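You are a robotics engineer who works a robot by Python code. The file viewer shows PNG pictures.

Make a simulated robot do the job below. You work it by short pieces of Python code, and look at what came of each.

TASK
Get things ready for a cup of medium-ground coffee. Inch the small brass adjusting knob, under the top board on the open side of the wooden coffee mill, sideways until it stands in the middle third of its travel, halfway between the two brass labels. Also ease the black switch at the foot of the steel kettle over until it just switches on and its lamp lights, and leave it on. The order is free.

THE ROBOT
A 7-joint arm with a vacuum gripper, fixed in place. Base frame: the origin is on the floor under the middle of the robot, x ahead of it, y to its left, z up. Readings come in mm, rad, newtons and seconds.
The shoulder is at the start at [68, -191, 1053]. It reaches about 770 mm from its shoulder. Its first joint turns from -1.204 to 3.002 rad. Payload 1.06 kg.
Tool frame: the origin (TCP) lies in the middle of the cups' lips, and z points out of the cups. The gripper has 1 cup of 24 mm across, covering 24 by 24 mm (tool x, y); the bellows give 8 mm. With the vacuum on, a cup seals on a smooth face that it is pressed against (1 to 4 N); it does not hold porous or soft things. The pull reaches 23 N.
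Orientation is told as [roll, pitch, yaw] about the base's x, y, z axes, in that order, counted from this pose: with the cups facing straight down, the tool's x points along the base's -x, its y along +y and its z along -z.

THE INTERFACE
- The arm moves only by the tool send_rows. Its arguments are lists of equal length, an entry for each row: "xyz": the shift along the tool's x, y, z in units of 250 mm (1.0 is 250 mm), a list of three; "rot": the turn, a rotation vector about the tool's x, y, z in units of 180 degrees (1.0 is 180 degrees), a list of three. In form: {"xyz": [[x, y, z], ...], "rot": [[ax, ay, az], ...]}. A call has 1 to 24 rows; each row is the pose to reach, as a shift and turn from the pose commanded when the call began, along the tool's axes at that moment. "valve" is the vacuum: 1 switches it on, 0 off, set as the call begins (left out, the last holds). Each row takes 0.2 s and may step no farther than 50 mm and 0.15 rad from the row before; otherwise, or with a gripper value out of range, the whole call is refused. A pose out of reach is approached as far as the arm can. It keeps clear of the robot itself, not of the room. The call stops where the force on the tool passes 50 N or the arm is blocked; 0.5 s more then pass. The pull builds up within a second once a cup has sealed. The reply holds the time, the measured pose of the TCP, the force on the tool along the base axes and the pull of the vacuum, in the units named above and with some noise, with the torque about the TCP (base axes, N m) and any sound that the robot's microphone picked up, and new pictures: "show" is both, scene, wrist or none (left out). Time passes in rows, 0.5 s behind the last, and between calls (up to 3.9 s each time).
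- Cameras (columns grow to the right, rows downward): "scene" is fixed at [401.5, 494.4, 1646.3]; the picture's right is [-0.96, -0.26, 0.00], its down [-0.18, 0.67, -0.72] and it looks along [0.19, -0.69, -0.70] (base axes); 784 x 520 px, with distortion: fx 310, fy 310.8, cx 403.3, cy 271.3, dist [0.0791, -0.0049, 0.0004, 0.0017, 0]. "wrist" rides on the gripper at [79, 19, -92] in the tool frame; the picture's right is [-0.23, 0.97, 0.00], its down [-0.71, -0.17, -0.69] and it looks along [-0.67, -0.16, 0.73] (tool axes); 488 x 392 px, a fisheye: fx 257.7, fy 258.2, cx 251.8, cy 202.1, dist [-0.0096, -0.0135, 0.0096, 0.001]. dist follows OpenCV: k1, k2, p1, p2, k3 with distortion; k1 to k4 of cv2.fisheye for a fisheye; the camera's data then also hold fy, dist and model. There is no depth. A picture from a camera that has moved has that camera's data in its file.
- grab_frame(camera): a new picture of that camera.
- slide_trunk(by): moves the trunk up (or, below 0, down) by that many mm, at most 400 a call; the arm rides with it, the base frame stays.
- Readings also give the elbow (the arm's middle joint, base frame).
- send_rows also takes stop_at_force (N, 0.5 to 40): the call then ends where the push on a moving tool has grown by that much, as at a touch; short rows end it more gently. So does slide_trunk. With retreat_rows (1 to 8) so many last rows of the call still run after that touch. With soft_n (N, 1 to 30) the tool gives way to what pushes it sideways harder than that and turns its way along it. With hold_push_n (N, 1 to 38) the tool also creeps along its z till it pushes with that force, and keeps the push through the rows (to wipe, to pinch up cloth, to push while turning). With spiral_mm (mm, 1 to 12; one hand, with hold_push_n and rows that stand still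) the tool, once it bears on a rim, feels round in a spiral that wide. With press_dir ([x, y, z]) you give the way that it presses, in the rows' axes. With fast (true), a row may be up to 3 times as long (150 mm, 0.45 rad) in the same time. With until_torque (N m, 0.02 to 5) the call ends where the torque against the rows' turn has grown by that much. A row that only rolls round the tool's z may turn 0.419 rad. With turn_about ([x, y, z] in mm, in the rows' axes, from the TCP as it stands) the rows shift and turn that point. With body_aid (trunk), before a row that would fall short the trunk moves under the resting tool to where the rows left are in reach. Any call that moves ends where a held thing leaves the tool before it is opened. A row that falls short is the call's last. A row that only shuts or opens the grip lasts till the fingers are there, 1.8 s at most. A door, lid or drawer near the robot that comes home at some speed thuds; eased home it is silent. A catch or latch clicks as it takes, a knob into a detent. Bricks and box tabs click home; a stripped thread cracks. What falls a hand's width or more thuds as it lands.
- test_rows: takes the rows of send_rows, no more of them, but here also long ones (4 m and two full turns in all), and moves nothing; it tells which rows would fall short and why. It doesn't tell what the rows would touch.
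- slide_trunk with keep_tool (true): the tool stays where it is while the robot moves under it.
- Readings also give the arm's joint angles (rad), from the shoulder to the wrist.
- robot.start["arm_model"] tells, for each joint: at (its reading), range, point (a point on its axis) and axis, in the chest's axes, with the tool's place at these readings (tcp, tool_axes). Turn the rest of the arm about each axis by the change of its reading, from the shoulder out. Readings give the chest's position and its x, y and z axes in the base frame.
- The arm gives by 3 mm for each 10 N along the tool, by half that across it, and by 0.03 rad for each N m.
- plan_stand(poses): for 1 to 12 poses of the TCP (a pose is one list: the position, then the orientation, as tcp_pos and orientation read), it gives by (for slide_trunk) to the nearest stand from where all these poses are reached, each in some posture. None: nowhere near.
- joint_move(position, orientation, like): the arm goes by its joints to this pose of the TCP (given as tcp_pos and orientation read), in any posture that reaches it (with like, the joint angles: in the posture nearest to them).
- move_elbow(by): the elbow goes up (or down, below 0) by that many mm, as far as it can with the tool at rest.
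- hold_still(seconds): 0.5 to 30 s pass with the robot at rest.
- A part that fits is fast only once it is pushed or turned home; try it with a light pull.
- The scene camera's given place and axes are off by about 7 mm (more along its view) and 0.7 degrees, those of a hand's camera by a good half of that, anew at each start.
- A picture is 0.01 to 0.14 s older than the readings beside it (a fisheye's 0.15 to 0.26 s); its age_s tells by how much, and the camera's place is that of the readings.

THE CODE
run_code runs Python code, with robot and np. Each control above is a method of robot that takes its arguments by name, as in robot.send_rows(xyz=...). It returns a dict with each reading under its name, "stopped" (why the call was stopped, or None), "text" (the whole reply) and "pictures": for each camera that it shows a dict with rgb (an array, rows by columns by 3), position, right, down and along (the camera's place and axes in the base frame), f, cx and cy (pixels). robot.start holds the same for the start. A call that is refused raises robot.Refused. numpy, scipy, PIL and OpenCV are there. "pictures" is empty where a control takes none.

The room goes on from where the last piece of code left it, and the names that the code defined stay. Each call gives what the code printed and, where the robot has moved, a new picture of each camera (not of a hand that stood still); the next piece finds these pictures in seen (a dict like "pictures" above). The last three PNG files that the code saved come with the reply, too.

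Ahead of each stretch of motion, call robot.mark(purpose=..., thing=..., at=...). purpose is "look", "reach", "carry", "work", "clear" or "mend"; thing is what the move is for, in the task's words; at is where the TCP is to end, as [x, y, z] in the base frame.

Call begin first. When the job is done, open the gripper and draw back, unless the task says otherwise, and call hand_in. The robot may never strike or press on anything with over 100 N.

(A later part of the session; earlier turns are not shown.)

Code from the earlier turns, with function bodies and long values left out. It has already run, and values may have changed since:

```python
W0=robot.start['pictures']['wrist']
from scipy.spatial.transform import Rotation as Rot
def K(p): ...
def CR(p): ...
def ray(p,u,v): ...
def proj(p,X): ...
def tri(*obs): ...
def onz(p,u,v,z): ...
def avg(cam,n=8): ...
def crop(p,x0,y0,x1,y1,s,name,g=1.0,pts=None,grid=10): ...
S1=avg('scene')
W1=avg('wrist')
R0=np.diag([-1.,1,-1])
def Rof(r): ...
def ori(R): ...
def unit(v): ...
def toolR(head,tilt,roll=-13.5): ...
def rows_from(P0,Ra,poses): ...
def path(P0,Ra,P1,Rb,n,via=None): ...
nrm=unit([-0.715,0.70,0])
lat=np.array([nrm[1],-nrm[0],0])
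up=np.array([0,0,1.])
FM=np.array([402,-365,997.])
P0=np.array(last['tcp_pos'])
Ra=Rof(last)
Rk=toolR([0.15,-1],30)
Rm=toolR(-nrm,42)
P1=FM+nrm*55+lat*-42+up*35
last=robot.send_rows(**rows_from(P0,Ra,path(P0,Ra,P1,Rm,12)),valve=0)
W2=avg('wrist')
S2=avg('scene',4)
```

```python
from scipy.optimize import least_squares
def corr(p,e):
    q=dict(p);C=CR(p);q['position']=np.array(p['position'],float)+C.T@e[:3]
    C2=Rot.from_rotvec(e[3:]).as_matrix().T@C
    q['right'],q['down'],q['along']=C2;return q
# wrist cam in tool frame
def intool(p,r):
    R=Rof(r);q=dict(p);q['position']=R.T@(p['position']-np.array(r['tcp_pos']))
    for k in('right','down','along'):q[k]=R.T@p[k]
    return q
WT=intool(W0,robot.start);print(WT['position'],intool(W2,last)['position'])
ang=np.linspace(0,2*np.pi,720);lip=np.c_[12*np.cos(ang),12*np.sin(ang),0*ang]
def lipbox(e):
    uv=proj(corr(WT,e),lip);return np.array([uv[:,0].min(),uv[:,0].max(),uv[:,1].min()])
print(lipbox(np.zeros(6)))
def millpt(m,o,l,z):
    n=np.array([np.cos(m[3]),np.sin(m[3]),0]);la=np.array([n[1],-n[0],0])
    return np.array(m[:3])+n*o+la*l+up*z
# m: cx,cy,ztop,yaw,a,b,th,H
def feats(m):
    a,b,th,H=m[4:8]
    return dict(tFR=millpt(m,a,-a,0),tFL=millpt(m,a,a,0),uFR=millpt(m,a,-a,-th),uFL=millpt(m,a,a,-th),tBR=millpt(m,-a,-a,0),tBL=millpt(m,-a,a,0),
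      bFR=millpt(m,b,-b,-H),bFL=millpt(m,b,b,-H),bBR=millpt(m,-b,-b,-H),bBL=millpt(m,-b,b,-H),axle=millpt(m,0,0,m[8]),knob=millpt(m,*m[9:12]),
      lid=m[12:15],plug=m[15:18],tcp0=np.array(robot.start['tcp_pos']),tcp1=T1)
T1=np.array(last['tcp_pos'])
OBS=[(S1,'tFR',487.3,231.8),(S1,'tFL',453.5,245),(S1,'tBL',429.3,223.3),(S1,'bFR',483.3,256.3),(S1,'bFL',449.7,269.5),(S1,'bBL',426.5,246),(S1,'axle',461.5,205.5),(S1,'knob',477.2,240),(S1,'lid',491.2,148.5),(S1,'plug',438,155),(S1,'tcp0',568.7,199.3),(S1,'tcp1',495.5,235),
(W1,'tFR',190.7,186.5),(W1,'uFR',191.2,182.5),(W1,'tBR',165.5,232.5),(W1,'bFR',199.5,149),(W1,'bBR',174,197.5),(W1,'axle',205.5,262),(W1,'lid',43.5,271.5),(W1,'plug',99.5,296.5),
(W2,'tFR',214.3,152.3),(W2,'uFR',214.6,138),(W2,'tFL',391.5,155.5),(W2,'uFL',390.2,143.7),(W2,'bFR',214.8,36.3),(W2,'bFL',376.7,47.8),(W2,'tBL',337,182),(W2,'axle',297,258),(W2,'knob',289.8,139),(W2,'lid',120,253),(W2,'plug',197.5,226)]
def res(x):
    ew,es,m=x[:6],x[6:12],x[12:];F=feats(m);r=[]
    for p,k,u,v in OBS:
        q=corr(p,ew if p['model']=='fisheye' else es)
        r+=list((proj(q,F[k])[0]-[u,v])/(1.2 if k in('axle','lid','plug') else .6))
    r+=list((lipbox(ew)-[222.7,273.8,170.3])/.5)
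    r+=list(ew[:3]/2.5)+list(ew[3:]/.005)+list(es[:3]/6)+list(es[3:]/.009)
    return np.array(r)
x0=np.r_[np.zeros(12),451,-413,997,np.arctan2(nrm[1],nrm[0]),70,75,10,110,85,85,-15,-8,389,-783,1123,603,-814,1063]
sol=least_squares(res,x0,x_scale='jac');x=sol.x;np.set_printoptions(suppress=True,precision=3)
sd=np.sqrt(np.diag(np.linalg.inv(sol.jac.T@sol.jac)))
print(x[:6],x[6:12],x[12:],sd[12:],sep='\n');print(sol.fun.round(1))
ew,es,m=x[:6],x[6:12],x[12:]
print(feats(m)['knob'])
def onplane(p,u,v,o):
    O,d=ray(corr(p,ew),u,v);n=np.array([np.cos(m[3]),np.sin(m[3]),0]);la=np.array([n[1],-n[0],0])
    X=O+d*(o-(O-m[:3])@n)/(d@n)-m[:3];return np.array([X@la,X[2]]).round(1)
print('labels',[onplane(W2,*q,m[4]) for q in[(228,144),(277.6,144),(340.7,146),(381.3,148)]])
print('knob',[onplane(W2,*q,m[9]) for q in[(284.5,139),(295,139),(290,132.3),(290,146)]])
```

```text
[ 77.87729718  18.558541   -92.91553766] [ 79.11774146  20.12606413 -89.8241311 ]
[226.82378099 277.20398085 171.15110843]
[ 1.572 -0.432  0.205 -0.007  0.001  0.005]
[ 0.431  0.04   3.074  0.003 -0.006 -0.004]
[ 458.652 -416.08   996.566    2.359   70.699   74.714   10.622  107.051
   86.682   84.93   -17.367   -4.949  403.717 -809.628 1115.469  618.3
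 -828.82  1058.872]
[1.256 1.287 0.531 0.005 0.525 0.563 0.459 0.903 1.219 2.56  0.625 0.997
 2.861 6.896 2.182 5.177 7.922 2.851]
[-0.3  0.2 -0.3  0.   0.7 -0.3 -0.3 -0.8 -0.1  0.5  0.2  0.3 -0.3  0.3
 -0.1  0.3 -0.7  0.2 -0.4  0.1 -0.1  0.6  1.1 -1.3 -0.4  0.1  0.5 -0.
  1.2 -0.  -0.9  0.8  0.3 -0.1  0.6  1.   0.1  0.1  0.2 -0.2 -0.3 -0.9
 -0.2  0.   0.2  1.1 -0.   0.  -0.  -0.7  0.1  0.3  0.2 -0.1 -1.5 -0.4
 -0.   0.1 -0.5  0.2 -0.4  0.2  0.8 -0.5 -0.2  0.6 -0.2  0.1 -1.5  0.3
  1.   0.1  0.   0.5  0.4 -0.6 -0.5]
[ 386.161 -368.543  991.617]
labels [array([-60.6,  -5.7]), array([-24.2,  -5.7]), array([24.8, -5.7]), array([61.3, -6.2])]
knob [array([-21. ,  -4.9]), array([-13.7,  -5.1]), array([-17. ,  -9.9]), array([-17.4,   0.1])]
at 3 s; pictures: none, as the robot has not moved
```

```python
ps=[robot.grab_frame(camera='wrist') for i in range(5)]
print(ps[0].keys());print([p['pictures']['wrist']['position'] for p in ps], W2['position'])
WT['position']=np.array([79.,19,-92])
def toolpose(p):
    R=CR(p).T@CR(WT); return np.array(p['position'])-R@WT['position'],R
print(toolpose(W2)[0],toolpose(W1)[0])
T1=toolpose(W2)[0]
sol=least_squares(res,x,x_scale='jac');x=sol.x;ew,es,m=x[:6],x[6:12],x[12:];print(ew,m)
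nrm=np.array([np.cos(m[3]),np.sin(m[3]),0]);lat=np.array([nrm[1],-nrm[0],0])
Pc,Rc=P1.copy(),Rm.copy()
Rm=toolR(-nrm,50);P2=millpt(m,m[4]+24,-39,4)
rw=rows_from(Pc,Rc,path(Pc,Rc,P2,Rm,5))
t=robot.test_rows(**rw)['text'];print(t)
if 'every row' in t:
    robot.mark(purpose='reach',thing='brass adjusting knob of the coffee mill',at=P2.round().tolist())
    last=robot.send_rows(**rw);Pc,Rc=P2.copy(),Rm.copy()
    print(last['text'],P2,ori(Rm))
    W3=avg('wrist');S3=avg('scene',4);print(toolpose(W3)[0])
    crop(W3,195,130,425,240,5,'a.png',.7)
    crop(W3,265,160,325,210,18,'b.png',.7,grid=5)
```

```text
dict_keys(['stopped', 'text', 'taken', 'pictures'])
[array([ 247. , -271.6, 1047.8]), array([ 247. , -271.6, 1047.8]), array([ 247. , -271.6, 1047.8]), array([ 247. , -271.6, 1047.8]), array([ 247. , -271.6, 1047.8])] [ 247.  -271.6 1047.8]
[ 334.182 -356.9   1034.04 ] [ 197.419 -274.646 1228.618]
[ 1.555  1.131  0.337 -0.006  0.     0.005] [ 458.903 -416.599  997.853    2.358   70.761   74.795   10.588  107.186
   86.656   84.799  -17.371   -4.997  403.422 -809.579 1116.55   618.02
 -829.451 1059.867]
every row is in reach
time_s: 4.4
tcp_pos: [364.2, -378.7, 1004.5]
orientation: [-0.268, -0.836, -0.428]
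contact_force: [0.3, 0.6, -0.2]
moment: [0.05, -0.04, 0.0]
pull: 0.0
joint angles: [0.73, 2.176, -0.047, 2.342, -1.909, 1.265, -1.709]
elbow: [59.6, -438.5, 1225.5]
joints allow a turn about the tool's z of: [5.061, -1.396]
trunk travel left (down, up): [-348.0, 145.0]
chest position: [49.9, -0.3, 1062.9]
chest axes: [[0.8678, 0.0, -0.4969], [0.0, 1.0, -0.0001], [0.4969, 0.0001, 0.8678]] [ 364.231 -377.382 1001.853] [-0.271 -0.84  -0.426]
[ 365.242 -378.792 1003.613]
at 4 s; pictures: scene, wrist, a.png, b.png
```

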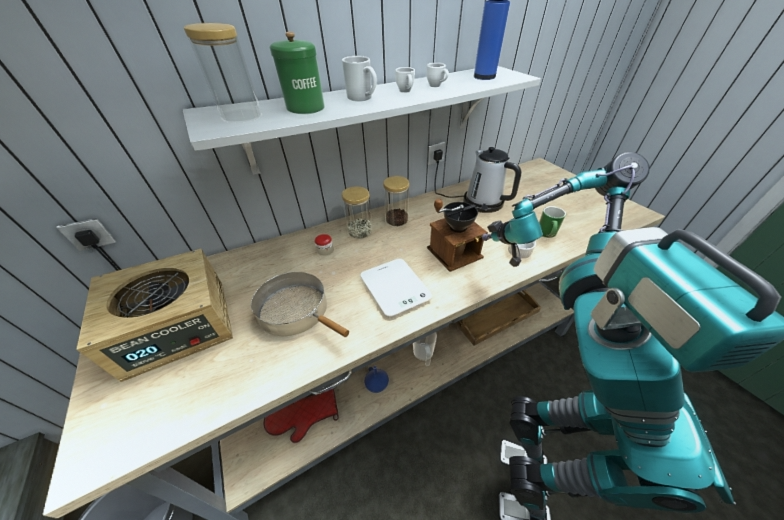

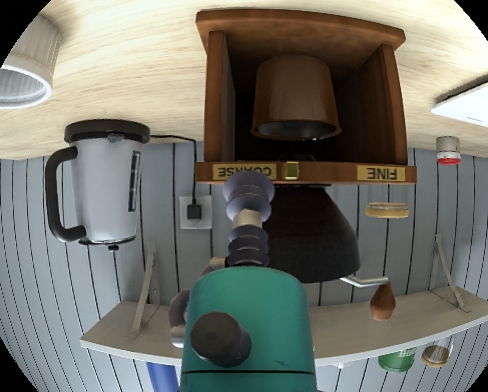

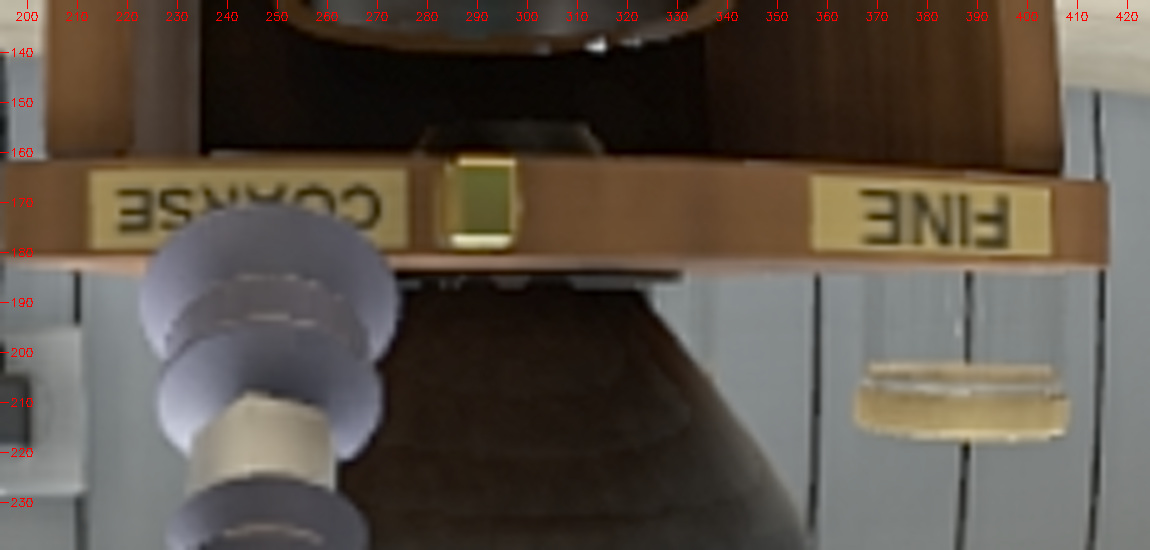

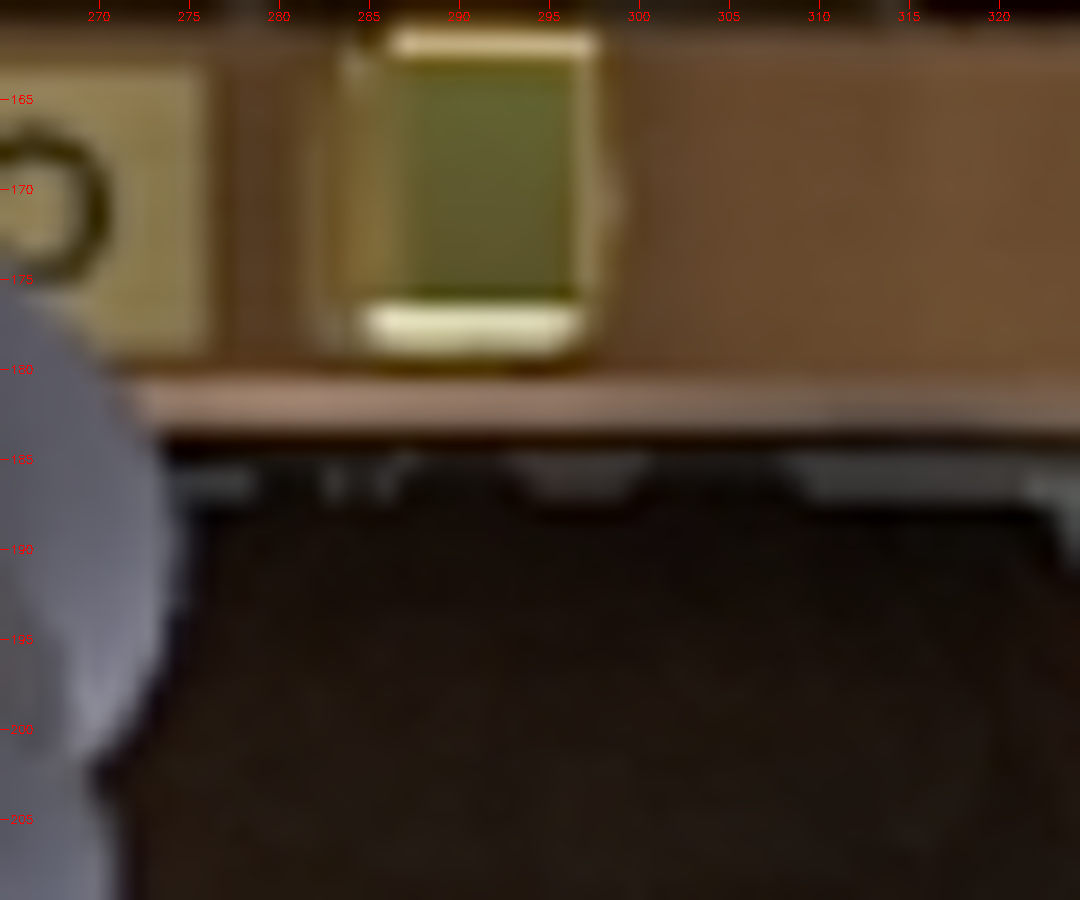

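```python
crop(W3,185,0,425,200,5,'a.png',.6)
OBS+=[(W3,'tFR',195.2,180),(W3,'uFR',195.3,162.5),(W3,'tFL',416.2,182),(W3,'uFL',415.9,166.3),(W3,'knob',291.8,170),(W3,'lid',113.5,248),(W3,'plug',194,211.5)]
sol=least_squares(res,x,x_scale='jac');x=sol.x;ew,es,m=x[:6],x[6:12],x[12:];print(ew,m);print(sol.fun[-29:].round(1))
print(np.sqrt(np.diag(np.linalg.inv(sol.jac.T@sol.jac)))[12:])
for o in(0,6,9,12,15):
    print(o,'W2',[onplane(W2,*q,m[4]+o) for q in[(284.5,139),(295,139),(290,132.3),(290,145.3)]],'W3',[onplane(W3,*q,m[4]+o) for q in[(285.5,170),(298,170),(291,161),(291,177.5)]])
print('board',onplane(W2,290,152,m[4]),onplane(W2,303,138,m[4]),onplane(W3,291,180.3,m[4]),onplane(W3,305,161.2,m[4]))
print('labels',[onplane(W3,*q,m[4]) for q in[(212.3,171),(276.2,171),(356.6,172),(404.8,173)]],[onplane(W2,*q,m[4]) for q in[(228,144),(277.6,144),(340.7,146),(381.3,148)]])
def inmill(P):
    n=np.array([np.cos(m[3]),np.sin(m[3]),0]);la=np.array([n[1],-n[0],0]);d=np.array(P)-m[:3];return np.array([d@n-m[4],d@la,d[2]]).round(1)
print(inmill(last['tcp_pos']),inmill(toolpose(W3)[0]),inmill(Pc))
crop(W1,205,175,235,205,25,'b.png',.7,pts=proj(corr(W1,ew),[millpt(m,m[4]+o,-21,z) for o in(0,5,10,15) for z in(0,-10)]),grid=5)
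crop(S1,465,228,490,250,32,'c.png',.9,pts=proj(corr(S1,es),[millpt(m,m[4]+o,-17.3,z) for o in(0,5,10,15) for z in(0,-10)]),grid=5)
```

```text
[ 1.322  1.168 -0.317 -0.007  0.002  0.005] [ 459.183 -416.122  997.808    2.361   70.662   74.913   10.379  107.313
   86.988   85.877  -17.578   -4.505  403.139 -805.974 1117.688  617.729
 -827.264 1060.599]
[-0.8  0.6 -1.  -0.3  0.2 -0.3  0.3 -0.3 -0.2 -0.2 -0.3 -0.5 -0.  -0.1
  1.  -0.8 -0.1  0.5  0.5 -0.1 -1.4  0.4  1.   0.   0.   0.5  0.5 -0.7
 -0.3]
[0.948 0.973 0.325 0.005 0.434 0.452 0.291 0.799 1.138 1.724 0.444 0.41
 2.213 5.573 1.7   4.334 6.659 2.141]
0 W2 [array([-19.2,  -9.6]), array([-11.2,  -9.8]), array([-14.8, -15.1]), array([-15.2,  -4.8])] W3 [array([-18.8,  -5.4]), array([-11.5,  -5.5]), array([-15.5, -10.6]), array([-15.6,  -1.1])]
6 W2 [array([-20.1,  -7.6]), array([-12.4,  -7.8]), array([-15.8, -12.9]), array([-16.2,  -2.9])] W3 [array([-19.5,  -5. ]), array([-12.6,  -5.1]), array([-16.5, -10. ]), array([-16.5,  -0.9])]
9 W2 [array([-20.5,  -6.6]), array([-12.9,  -6.8]), array([-16.3, -11.8]), array([-16.7,  -2. ])] W3 [array([-19.9,  -4.8]), array([-13.2,  -4.9]), array([-16.9,  -9.7]), array([-17. ,  -0.8])]
12 W2 [array([-20.9,  -5.6]), array([-13.5,  -5.8]), array([-16.8, -10.7]), array([-17.2,  -1.1])] W3 [array([-20.3,  -4.6]), array([-13.7,  -4.7]), array([-17.4,  -9.4]), array([-17.5,  -0.7])]
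15 W2 [array([-21.4,  -4.6]), array([-14.1,  -4.8]), array([-17.3,  -9.6]), array([-17.7,  -0.2])] W3 [array([-20.7,  -4.4]), array([-14.2,  -4.5]), array([-17.8,  -9.1]), array([-17.9,  -0.6])]
board [-15.4   0.4] [ -5.1 -10.8] [-15.6   0.4] [ -7.4 -10.6]
labels [array([-60.3,  -5.2]), array([-24.1,  -4.8]), array([24.8, -4.9]), array([60.8, -5.4])] [array([-61. ,  -5.7]), array([-24.5,  -5.6]), array([24.8, -5.6]), array([61.4, -6.2])]
[ 23.1 -40.3   6.7] [ 22.3 -39.6   5.8] [ 24.  -39.3   4. ]
at 4 s; pictures: a.png, b.png, c.png
```

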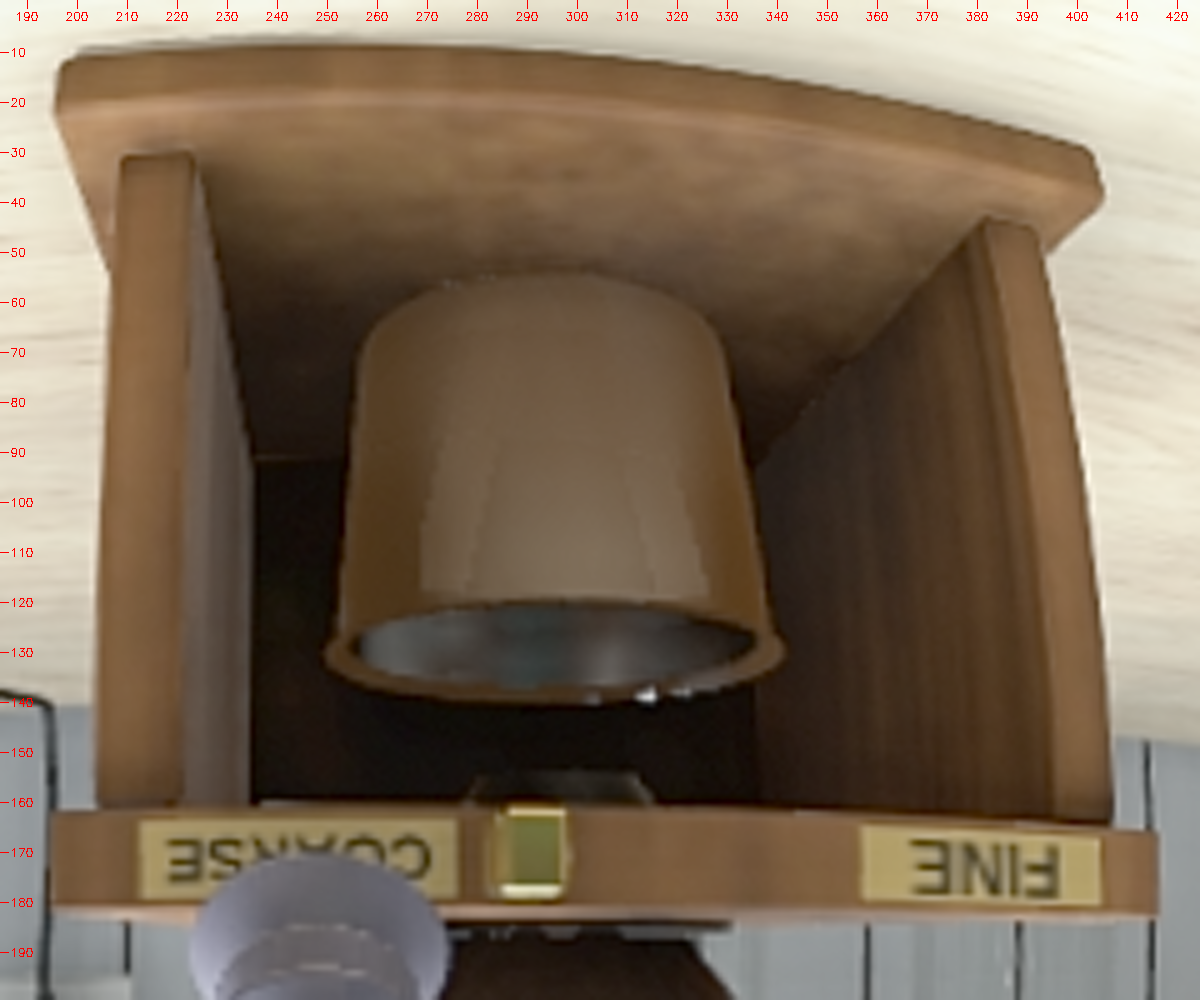

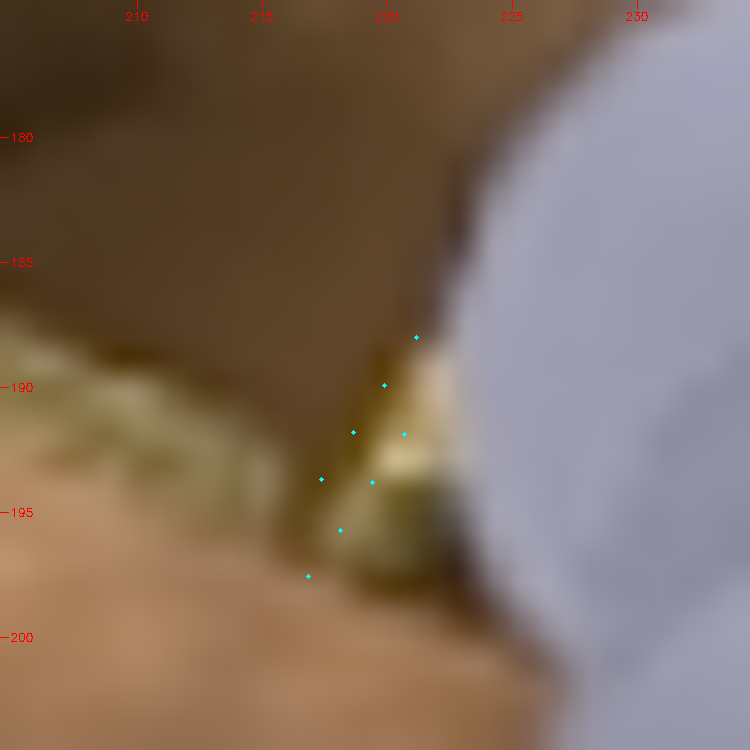

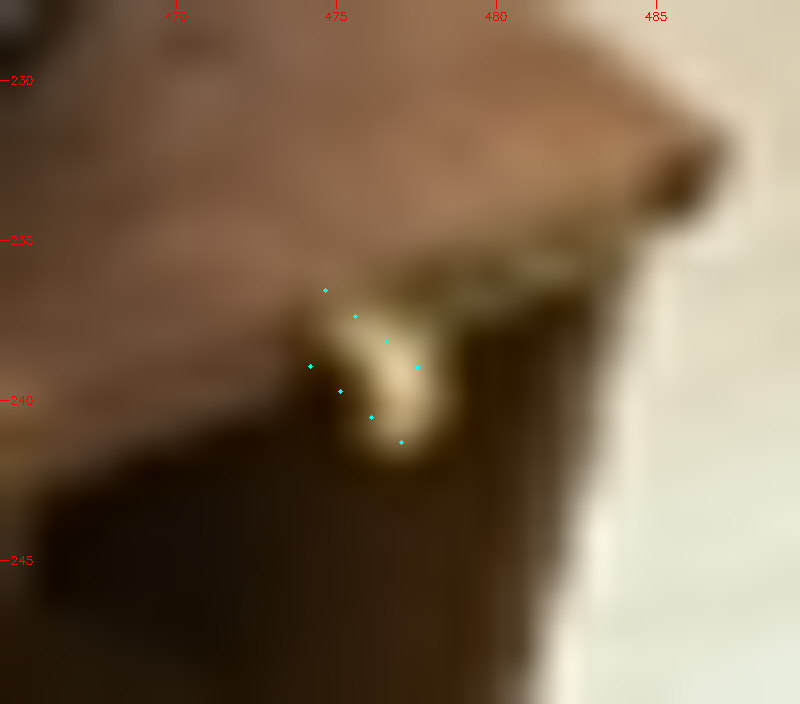

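```python
nrm=np.array([np.cos(m[3]),np.sin(m[3]),0]);lat=np.array([nrm[1],-nrm[0],0])
def go(P,R,n,via=None,**kw):
    global Pc,Rc,last
    last=robot.send_rows(**rows_from(Pc,Rc,path(Pc,Rc,P,R,n,via)),**kw)
    if last['stopped']: Pc,Rc=np.array(last['tcp_pos']),Rof(last)
    else: Pc,Rc=np.array(P,float),R.copy()
    print(last['text']);return last
P3=millpt(m,m[4]+9.8,-37.5,-6.2)
robot.mark(purpose='reach',thing='brass adjusting knob of the coffee mill',at=P3.round().tolist())
go(P3,Rm,4,stop_at_force=4);print(inmill(last['tcp_pos']))
if not last['stopped'] and np.linalg.norm(last['contact_force'])<2:
    W4=avg('wrist',4);crop(W4,185,130,425,240,5,'a.png',.7)
    P4=millpt(m,m[4]+9.8,-23,-6.2)
    robot.mark(purpose='work',thing='brass adjusting knob of the coffee mill',at=P4.round().tolist())
    go(P4,Rm,8,stop_at_force=6);print(inmill(last['tcp_pos']))
W5=avg('wrist',4);crop(W5,175,130,415,240,5,'b.png',.7,pts=proj(corr(W5,ew),[feats(m)[k] for k in('tFR','tFL','uFR','uFL','knob')]+[millpt(m,m[9],0,m[11])]))
```

```text
time_s: 5.6
tcp_pos: [376.2, -387.0, 993.5]
orientation: [-0.269, -0.835, -0.426]
contact_force: [0.5, 0.4, -0.3]
moment: [0.02, -0.02, -0.04]
pull: 0.1
joint angles: [0.672, 2.155, -0.042, 2.306, -1.955, 1.246, -1.705]
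elbow: [71.9, -440.4, 1223.3]
joints allow a turn about the tool's z of: [4.887, -1.396]
trunk travel left (down, up): [-348.0, 145.0]
chest position: [50.1, -0.4, 1062.8]
chest axes: [[0.8678, 0.0, -0.497], [0.0, 1.0, 0.0], [0.497, 0.0, 0.8678]]
[  8.8 -37.7  -4.3]
time_s: 7.5
tcp_pos: [385.1, -375.8, 993.2]
orientation: [-0.269, -0.835, -0.426]
contact_force: [-0.6, -0.9, 0.1]
moment: [0.0, 0.01, 0.02]
pull: 0.2
joint angles: [0.562, 2.169, 0.065, 2.29, -1.948, 1.267, -1.662]
elbow: [90.0, -439.0, 1224.1]
joints allow a turn about the tool's z of: [4.887, -1.396]
trunk travel left (down, up): [-348.0, 145.0]
chest position: [49.9, -0.5, 1062.8]
chest axes: [[0.8678, 0.0, -0.4969], [0.0, 1.0, 0.0001], [0.4969, -0.0001, 0.8678]]
[ 10.3 -23.5  -4.6]
at 8 s; pictures: scene, wrist, a.png, b.png
```

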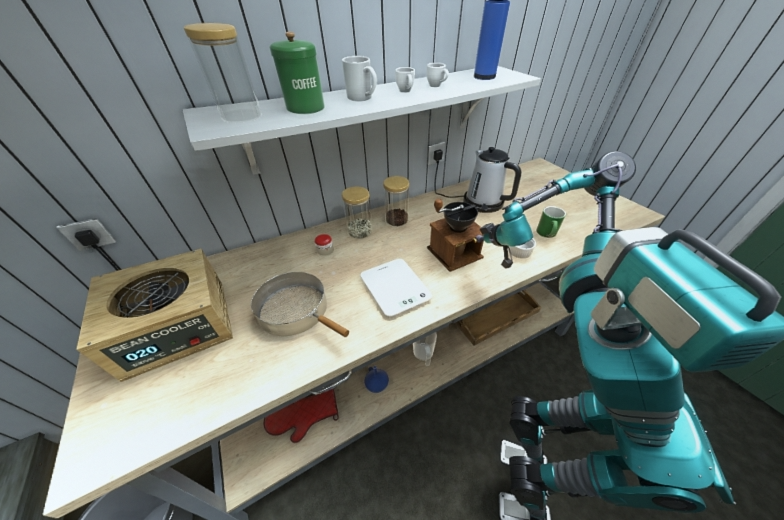

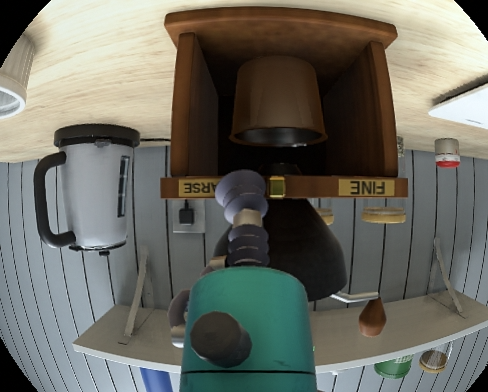

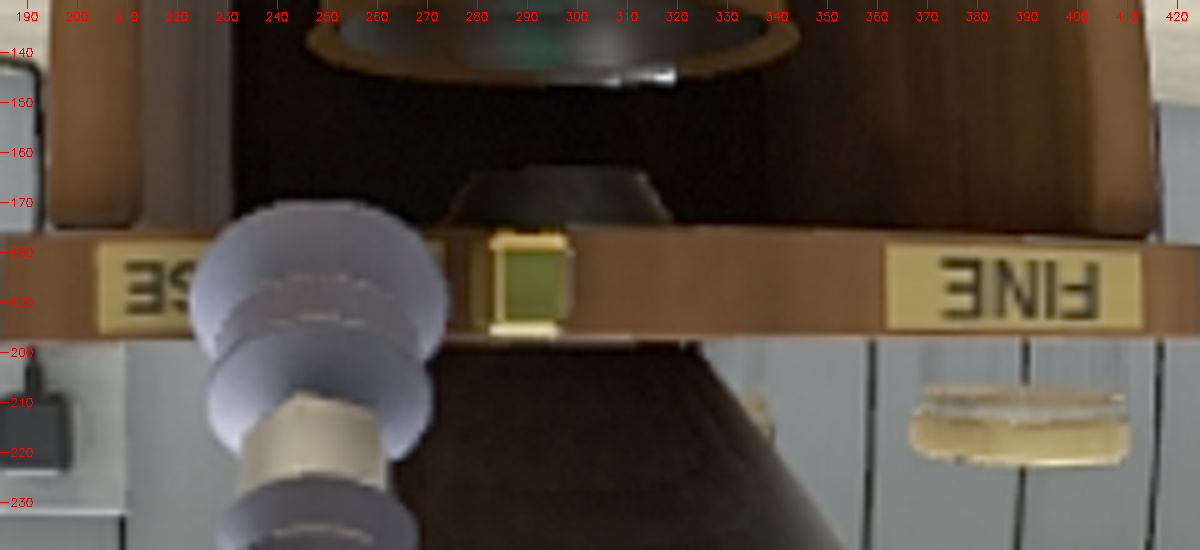

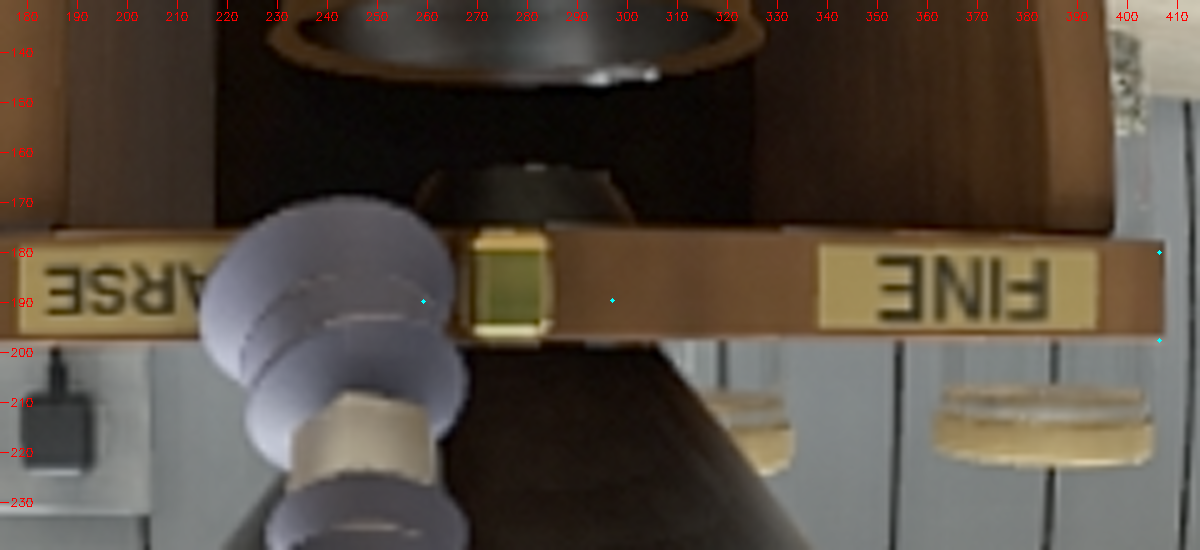

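```python
print('knob',onplane(W5,277,186.5,m[9]),'labels',[onplane(W5,*q,m[4]) for q in[(178.3,187),(338.3,187),(394.3,187)]])
P5=millpt(m,m[4]+10.3,-14.2,-6.2)
robot.mark(purpose='work',thing='brass adjusting knob of the coffee mill',at=P5.round().tolist())
go(P5,Rm,6,stop_at_force=5);print(inmill(last['tcp_pos']))
W6=avg('wrist',4);crop(W6,140,130,410,240,4,'a.png',.7,pts=proj(corr(W6,ew),[feats(m)[k] for k in('tFR','tFL','uFR','uFL')]+[millpt(m,m[9],0,m[11])]))
crop(W2,70,120,170,175,11,'b.png',.5)
crop(W3,55,110,155,165,11,'c.png',.5)
```

```text
knob [-9.4 -6. ] labels [array([-60.1,  -6.4]), array([25.6, -5.8]), array([61.6, -6.2])]
time_s: 9.0
tcp_pos: [391.8, -368.5, 993.5]
orientation: [-0.269, -0.835, -0.426]
contact_force: [0.1, -1.6, 0.3]
moment: [-0.03, 0.01, 0.0]
pull: 0.0
joint angles: [0.503, 2.187, 0.119, 2.278, -1.941, 1.271, -1.637]
elbow: [100.9, -435.7, 1231.5]
joints allow a turn about the tool's z of: [4.887, -1.396]
trunk travel left (down, up): [-348.0, 145.0]
chest position: [50.0, -0.4, 1062.8]
chest axes: [[0.8678, 0.0, -0.4969], [0.0, 1.0, 0.0], [0.4969, 0.0, 0.8678]]
[ 10.7 -13.6  -4.3]
at 9 s; pictures: scene, wrist, a.png, b.png, c.png
```

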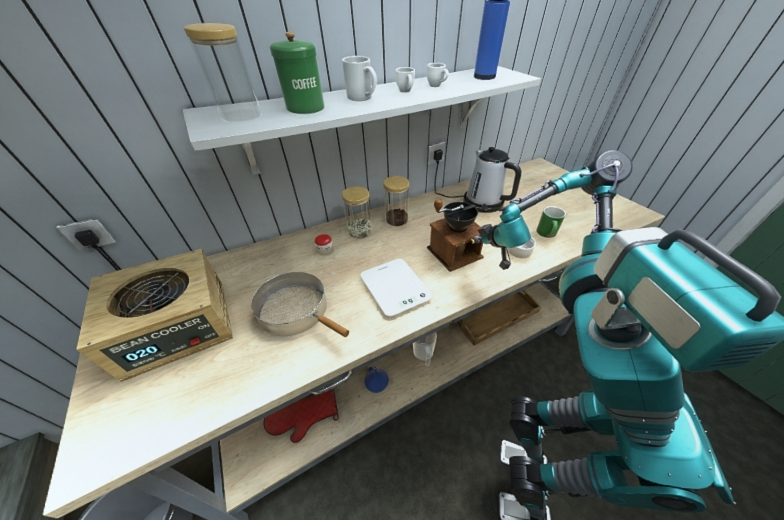

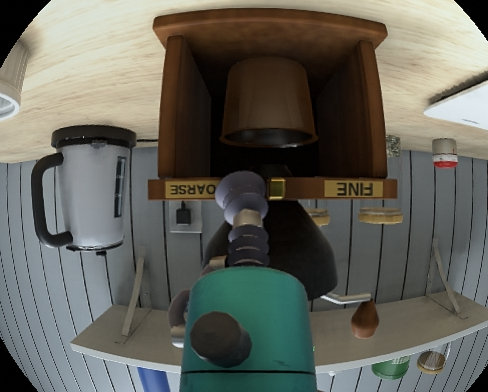

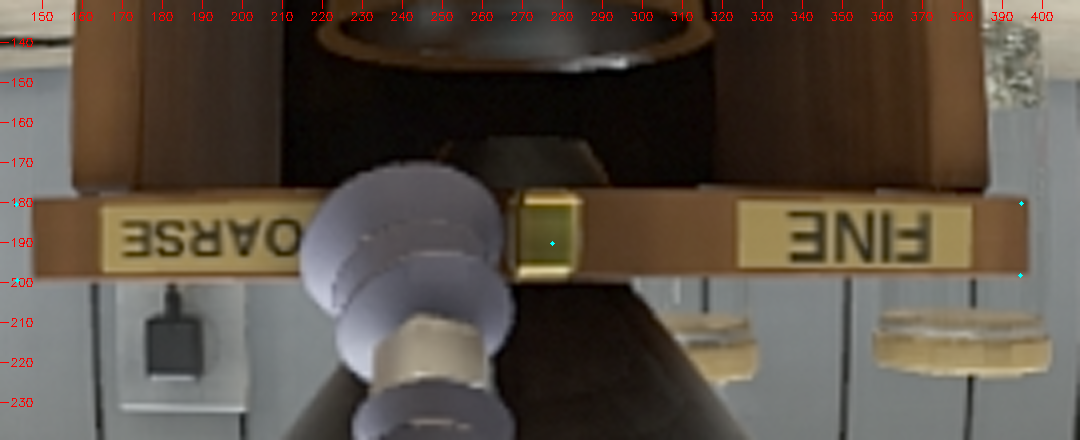

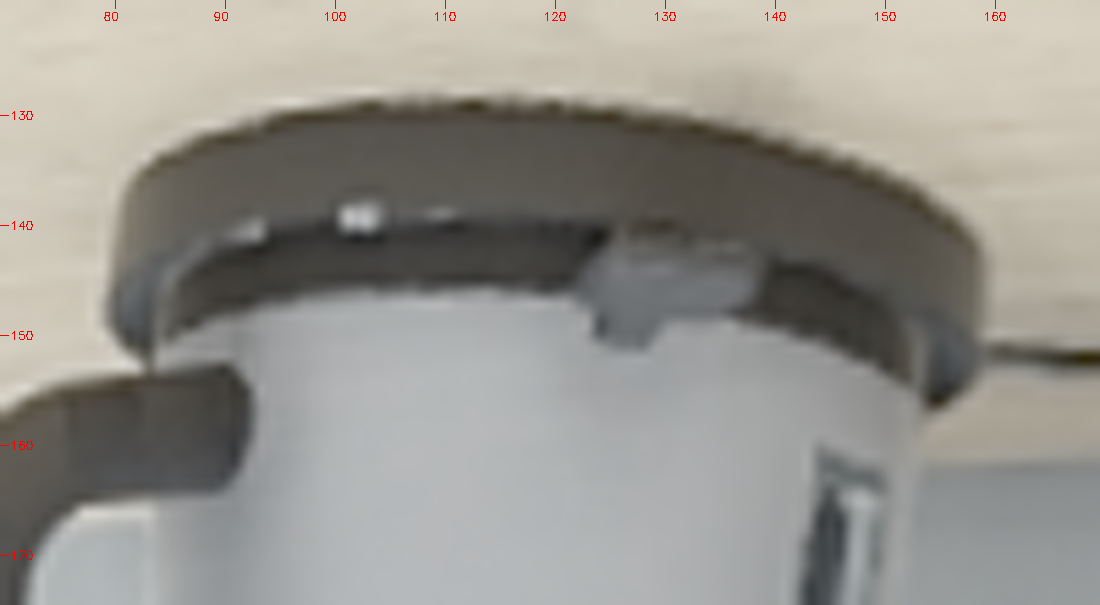

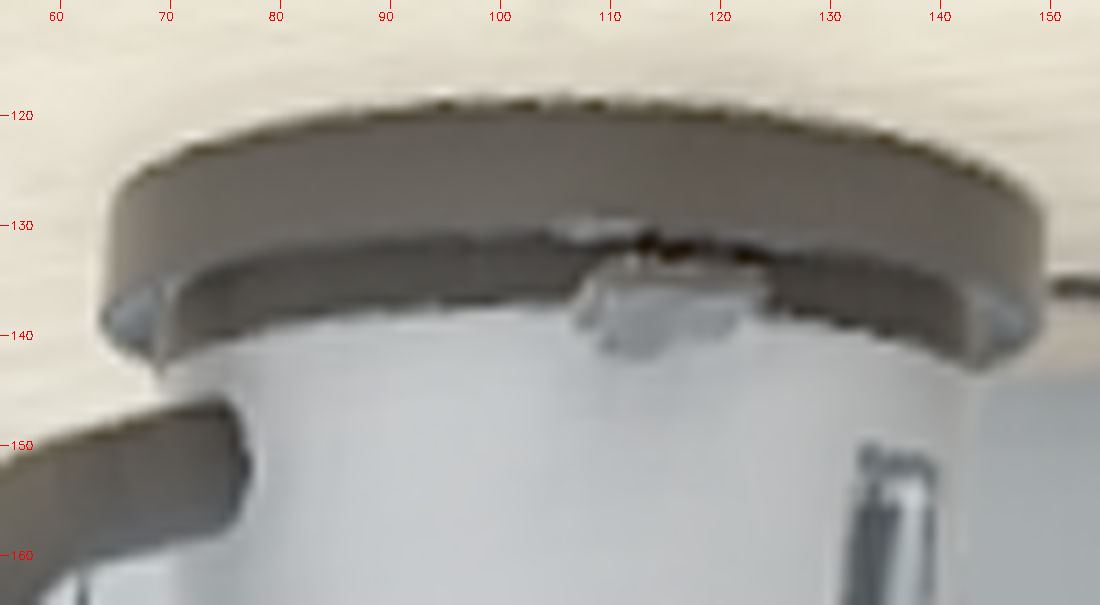

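```python
print('knob',onplane(W6,276.5,188,m[9]),'labels',[onplane(W6,*q,m[4]) for q in[(164.5,188),(324,188),(382.5,188)]])
cw=lambda p:corr(p,ew);cs=lambda p:corr(p,es)
print('neck',tri((cw(W2),126.3,151),(cw(W3),112.5,141.7),(cw(W1),90.5,199.2),(cs(S1),483.7,203.5)))
print('tip',tri((cw(W2),131.5,142),(cw(W3),117,134.5),(cw(W1),101,194.3),(cs(S1),485,209)))
print('corner h',tri((cw(W2),125,141.5),(cw(W3),110,134.3),(cw(W1),97.5,190.7),(cs(S1),487.5,208.5)))
print('corner s',tri((cw(W2),139.5,143),(cw(W3),124.3,135),(cw(W1),104,197.5),(cs(S1),481.5,209)))
print('handle low',tri((cw(W2),90,158),(cw(W3),75,152),(cw(W1),62.5,188),(cs(S1),501,197)))
crop(W1,80,180,115,215,24,'a.png',.45,grid=5)
crop(W6,50,115,145,165,11,'b.png',.5)
crop(S1,470,195,500,220,30,'c.png',.5,grid=5)
```

```text
knob [-0.5 -5.6] labels [array([-58.3,  -6.1]), array([26.4, -5.6]), array([62. , -5.9])]
neck (array([ 385.3, -721.9,  922.4]), [0.7, 1.2, 1.8, 0.6])
tip (array([ 379.7, -680.4,  919.7]), [2.1, 3.1, 1.2, 3.8])
corner h (array([ 369.4, -686.2,  918.7]), [2.0, 3.1, 1.3, 4.1])
corner s (array([ 392.7, -679.2,  919.2]), [2.9, 1.9, 2.1, 2.6])
handle low (array([ 322.8, -769.8,  934.3]), [2.3, 2.9, 1.9, 3.1])
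at 9 s; pictures: a.png, b.png, c.png
```

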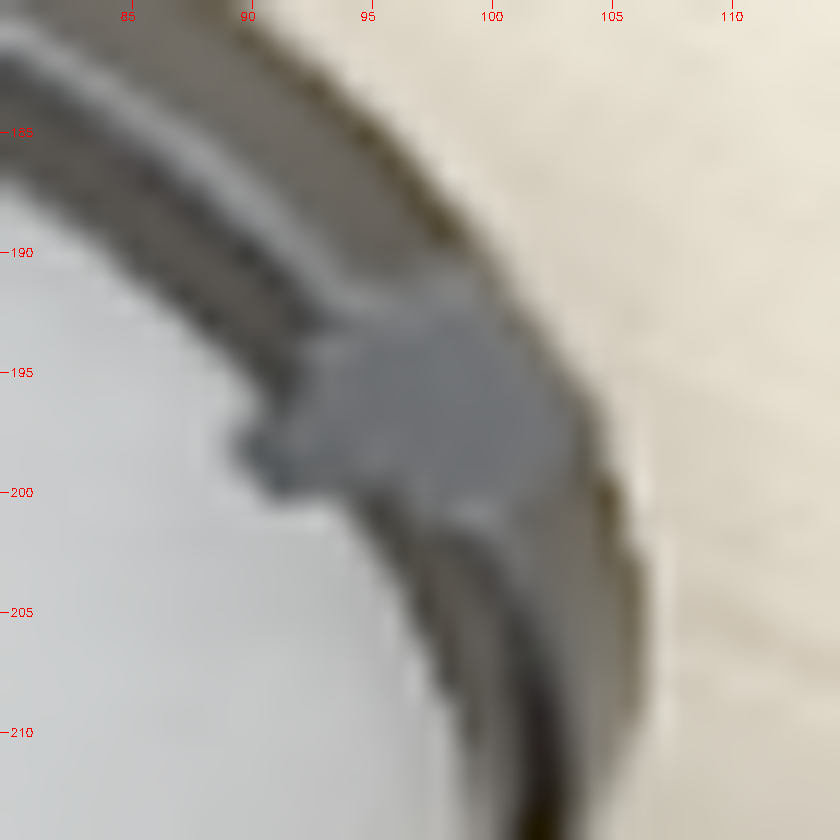

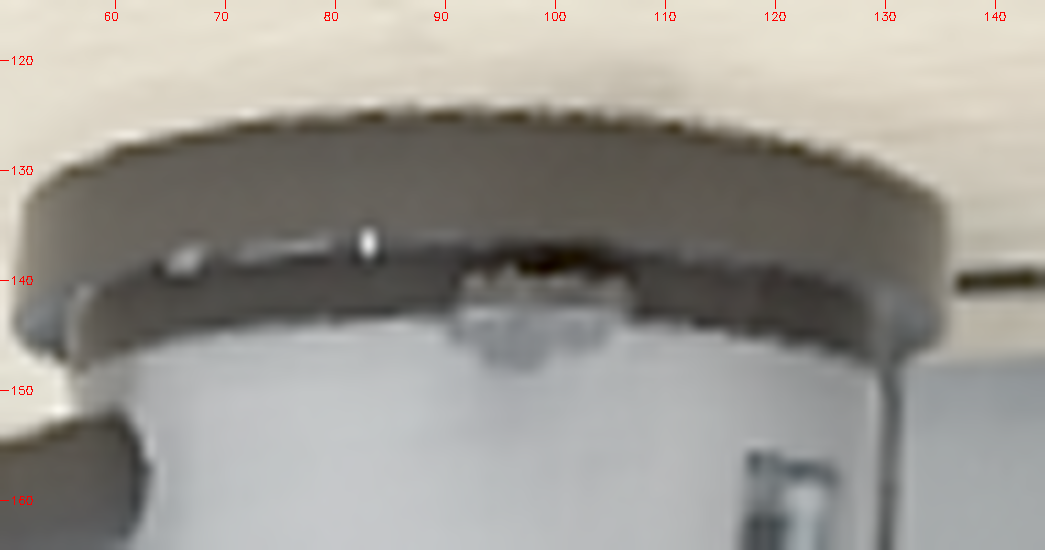

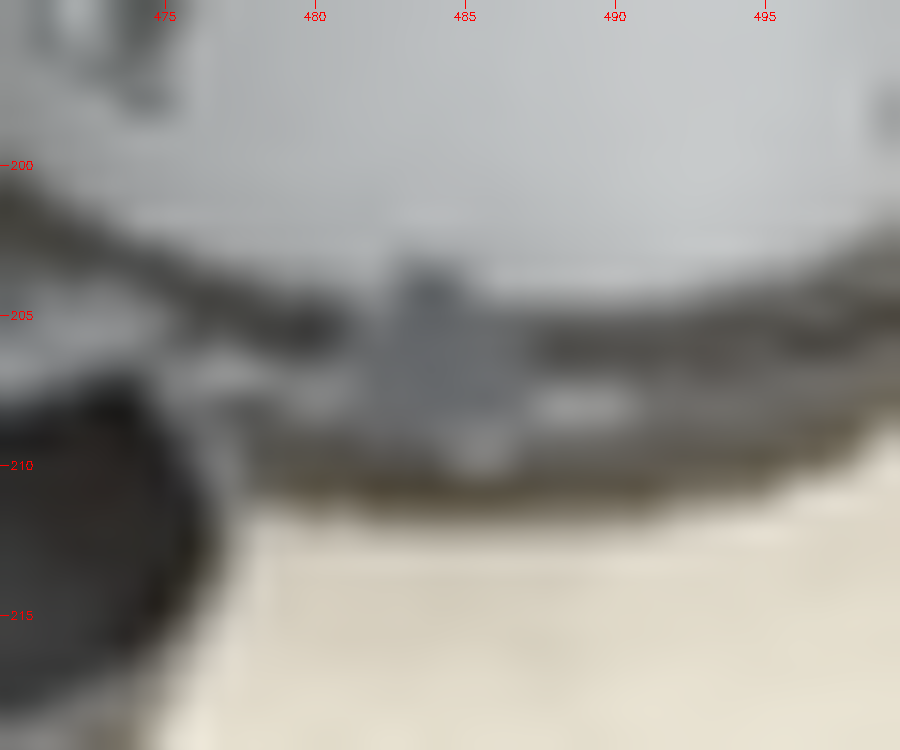

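```python
P6=millpt(m,m[4]+10.3,-12.2,-6.2)
robot.mark(purpose='work',thing='brass adjusting knob of the coffee mill',at=P6.round().tolist())
go(P6,Rm,2,stop_at_force=5)
P7=millpt(m,m[4]+38,-30,20)
robot.mark(purpose='clear',thing='brass adjusting knob of the coffee mill',at=P7.round().tolist())
go(P7,toolR(-nrm,46),6,via=[millpt(m,m[4]+14,-26,-3)])
W7=avg('wrist',4);crop(W7,175,115,405,215,5,'a.png',.7,pts=proj(corr(W7,ew),[feats(m)[k] for k in('tFR','tFL','uFR','uFL')]+[millpt(m,m[9],0,m[11])]))
rad=unit([-0.16,0.987,0])
SW=np.array([381.5,-698,920.])
for roll in(-13.5,-50,-60):
    Rk=toolR(-rad,22,roll)
    PK=SW-Rk[:,2]*55
    ps=path(Pc,Rc,PK,Rk,16,via=[[285,-420,1045],[320,-620,1040]])+[(SW-up*15,Rk)]
    print(roll,PK,'cam',SW+Rk@[79,19,-92],'block',SW+Rk@[-45,0,-45],robot.test_rows(**rows_from(Pc,Rc,ps))['text'])
```

```text
time_s: 9.9
tcp_pos: [392.6, -368.3, 993.2]
orientation: [-0.269, -0.835, -0.426]
contact_force: [-1.1, -0.8, 0.8]
moment: [0.0, 0.01, 0.02]
pull: 0.1
joint angles: [0.492, 2.19, 0.127, 2.274, -1.941, 1.271, -1.634]
elbow: [101.5, -433.8, 1229.0]
joints allow a turn about the tool's z of: [4.887, -1.571]
trunk travel left (down, up): [-348.0, 145.0]
chest position: [49.9, -0.5, 1062.9]
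chest axes: [[0.8678, 0.0001, -0.4968], [0.0, 1.0, 0.0001], [0.4968, -0.0001, 0.8678]]
time_s: 11.6
tcp_pos: [361.0, -360.9, 1019.1]
orientation: [-0.231, -0.776, -0.448]
contact_force: [1.0, -0.3, -0.3]
moment: [-0.03, 0.0, -0.01]
pull: 0.0
joint angles: [0.728, 2.183, 0.037, 2.313, -1.768, 1.302, -1.772]
elbow: [57.1, -438.8, 1229.7]
joints allow a turn about the tool's z of: [4.887, -1.222]
trunk travel left (down, up): [-348.0, 145.0]
chest position: [50.0, -0.4, 1062.8]
chest axes: [[0.8678, 0.0, -0.497], [0.0, 1.0, 0.0], [0.497, 0.0, 0.8678]]
-13.5 [ 378.203 -677.662  970.995] cam [ 363.962 -589.61   974.863] block [ 395.664 -719.727  978.115] every row is in reach
-50 [ 378.203 -677.662  970.995] cam [ 318.61  -611.913  980.826] block [ 417.122 -702.317  972.559] would fall short: row 13, 14, 15, 16, 17 (row 13: joint 7 at its end (1 is at the shoulder); short by 7.0 mm and 0.017 rad; another posture of the arm reaches the last pose; with body_aid the robot looks for a place from which the rows are in reach)
-60 [ 378.203 -677.662  970.995] cam [ 309.527 -622.196  984.34 ] block [ 420.61  -695.717  970.152] would fall short: row 11, 12, 13, 14, 15, 16, 17 (row 11: joint 7 at its end (1 is at the shoulder); short by 4.0 mm and 0.0 rad; another posture of the arm reaches the last pose; with body_aid the robot looks for a place from which the rows are in reach)
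at 12 s; pictures: scene, wrist, a.png
```

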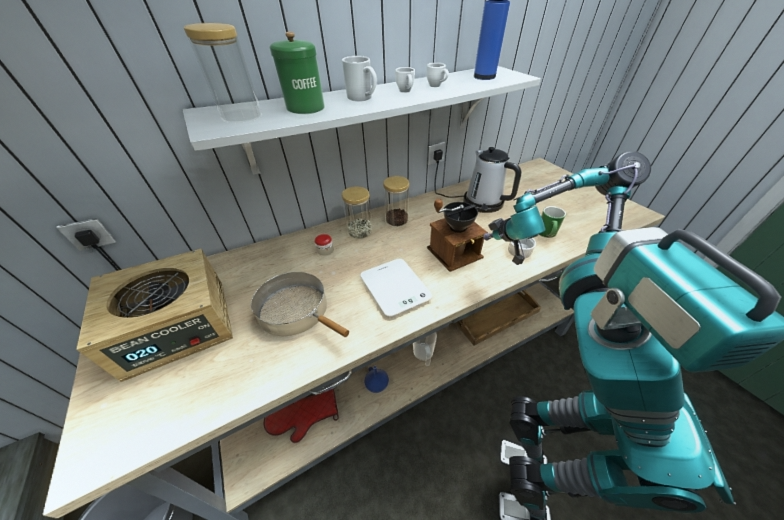

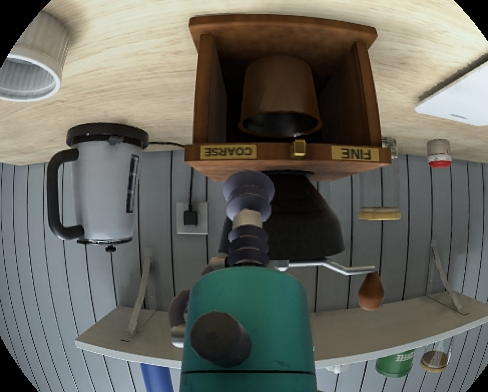

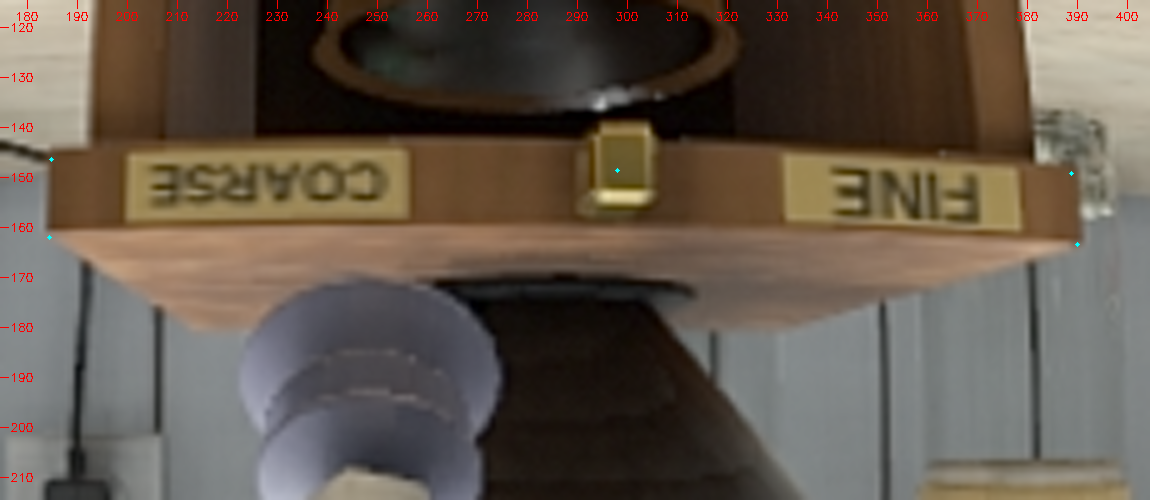

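```python
print('knob',onplane(W7,299.5,147.5,m[9]),'labels',[onplane(W7,*q,m[4]) for q in[(199.7,152),(256.5,151),(331.3,152),(378.7,154)]])
def sph(P,R): return [(P,13),(P+R@[0,0,-30],12),(P+R@[0,0,-65],24),(P+R@[-33,0,-72],24),(P+R@[0,0,-110],42),(P+R@[0,0,-183],60),(P+R@[86,21,-100],22)]
def dmill(X):
    o,l,z=inmill(X);o+=m[4]
    d1=np.linalg.norm([max(abs(o)-75,0),max(abs(l)-75,0),max(z,0)])
    d2=np.linalg.norm([max(np.hypot(o,l)-62,0),max(z-95,0)])
    return min(d1,d2,np.linalg.norm([o-85,l,z+5])-6)
def dram(X): return np.linalg.norm([max(np.hypot(X[0]-225,X[1]+492)-46,0),max(X[2]-928,0)])
for roll in(-20,-30):
    Rk=toolR([0.22,-0.975],27,roll);PK=SW-Rk[:,2]*55
    ps=path(Pc,Rc,PK,Rk,15,via=[[265,-425,1065],[335,-650,1060]])
    print(roll,PK,robot.test_rows(**rows_from(Pc,Rc,ps+[(SW-up*15,Rk)]))['text'])
    print([int(min(dmill(c)-r for c,r in sph(*p))) for p in ps],[int(min(dram(c)-r for c,r in sph(*p))) for p in ps])
```

```text
knob [ 0.9 -5.2] labels [array([-60.5,  -6.3]), array([-23.9,  -6.1]), array([25.5, -6.2]), array([61.6, -6.3])]
-20 [ 376.004 -673.643  969.005] every row is in reach
[30, 33, 35, 42, 57, 76, 85, 89, 94, 98, 96, 94, 92, 89, 86] [147, 138, 128, 120, 115, 113, 114, 119, 120, 115, 110, 106, 104, 102, 101]
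-30 [ 376.004 -673.643  969.005] every row is in reach
[30, 33, 35, 42, 57, 75, 84, 90, 95, 100, 97, 95, 92, 89, 86] [147, 138, 128, 120, 115, 113, 114, 119, 121, 116, 110, 105, 102, 99, 96]
at 12 s; pictures: scene, wrist
```

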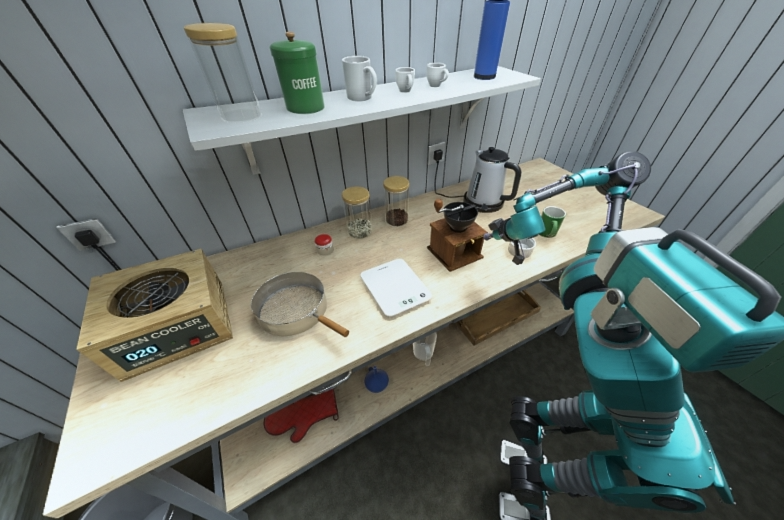

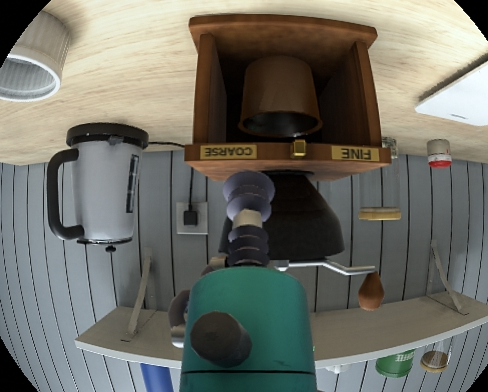

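```python
robot.mark(purpose='reach',thing='black switch of the kettle',at=PK.round().tolist())
go(PK,Rk,14,via=[[290,-425,1055],[345,-640,1045]])
W8=avg('wrist',6);S8=avg('scene',4)
crop(W8,140,60,360,220,5,'a.png',.5)
crop(S8,450,130,560,240,8,'b.png',.6)
```

```text
time_s: 14.8
tcp_pos: [376.6, -672.3, 970.1]
orientation: [-0.251, -0.4, -0.775]
contact_force: [-1.2, -0.1, -0.7]
moment: [0.02, 0.02, 0.01]
pull: 0.1
joint angles: [0.454, 1.869, -0.075, 1.056, -1.599, 1.29, -2.782]
elbow: [101.4, -479.2, 1137.5]
joints allow a turn about the tool's z of: [5.76, -0.175]
trunk travel left (down, up): [-348.0, 145.0]
chest position: [50.0, -0.4, 1062.9]
chest axes: [[0.8678, 0.0, -0.4969], [0.0, 1.0, 0.0], [0.4969, 0.0, 0.8678]]
at 15 s; pictures: scene, wrist, a.png, b.png
```

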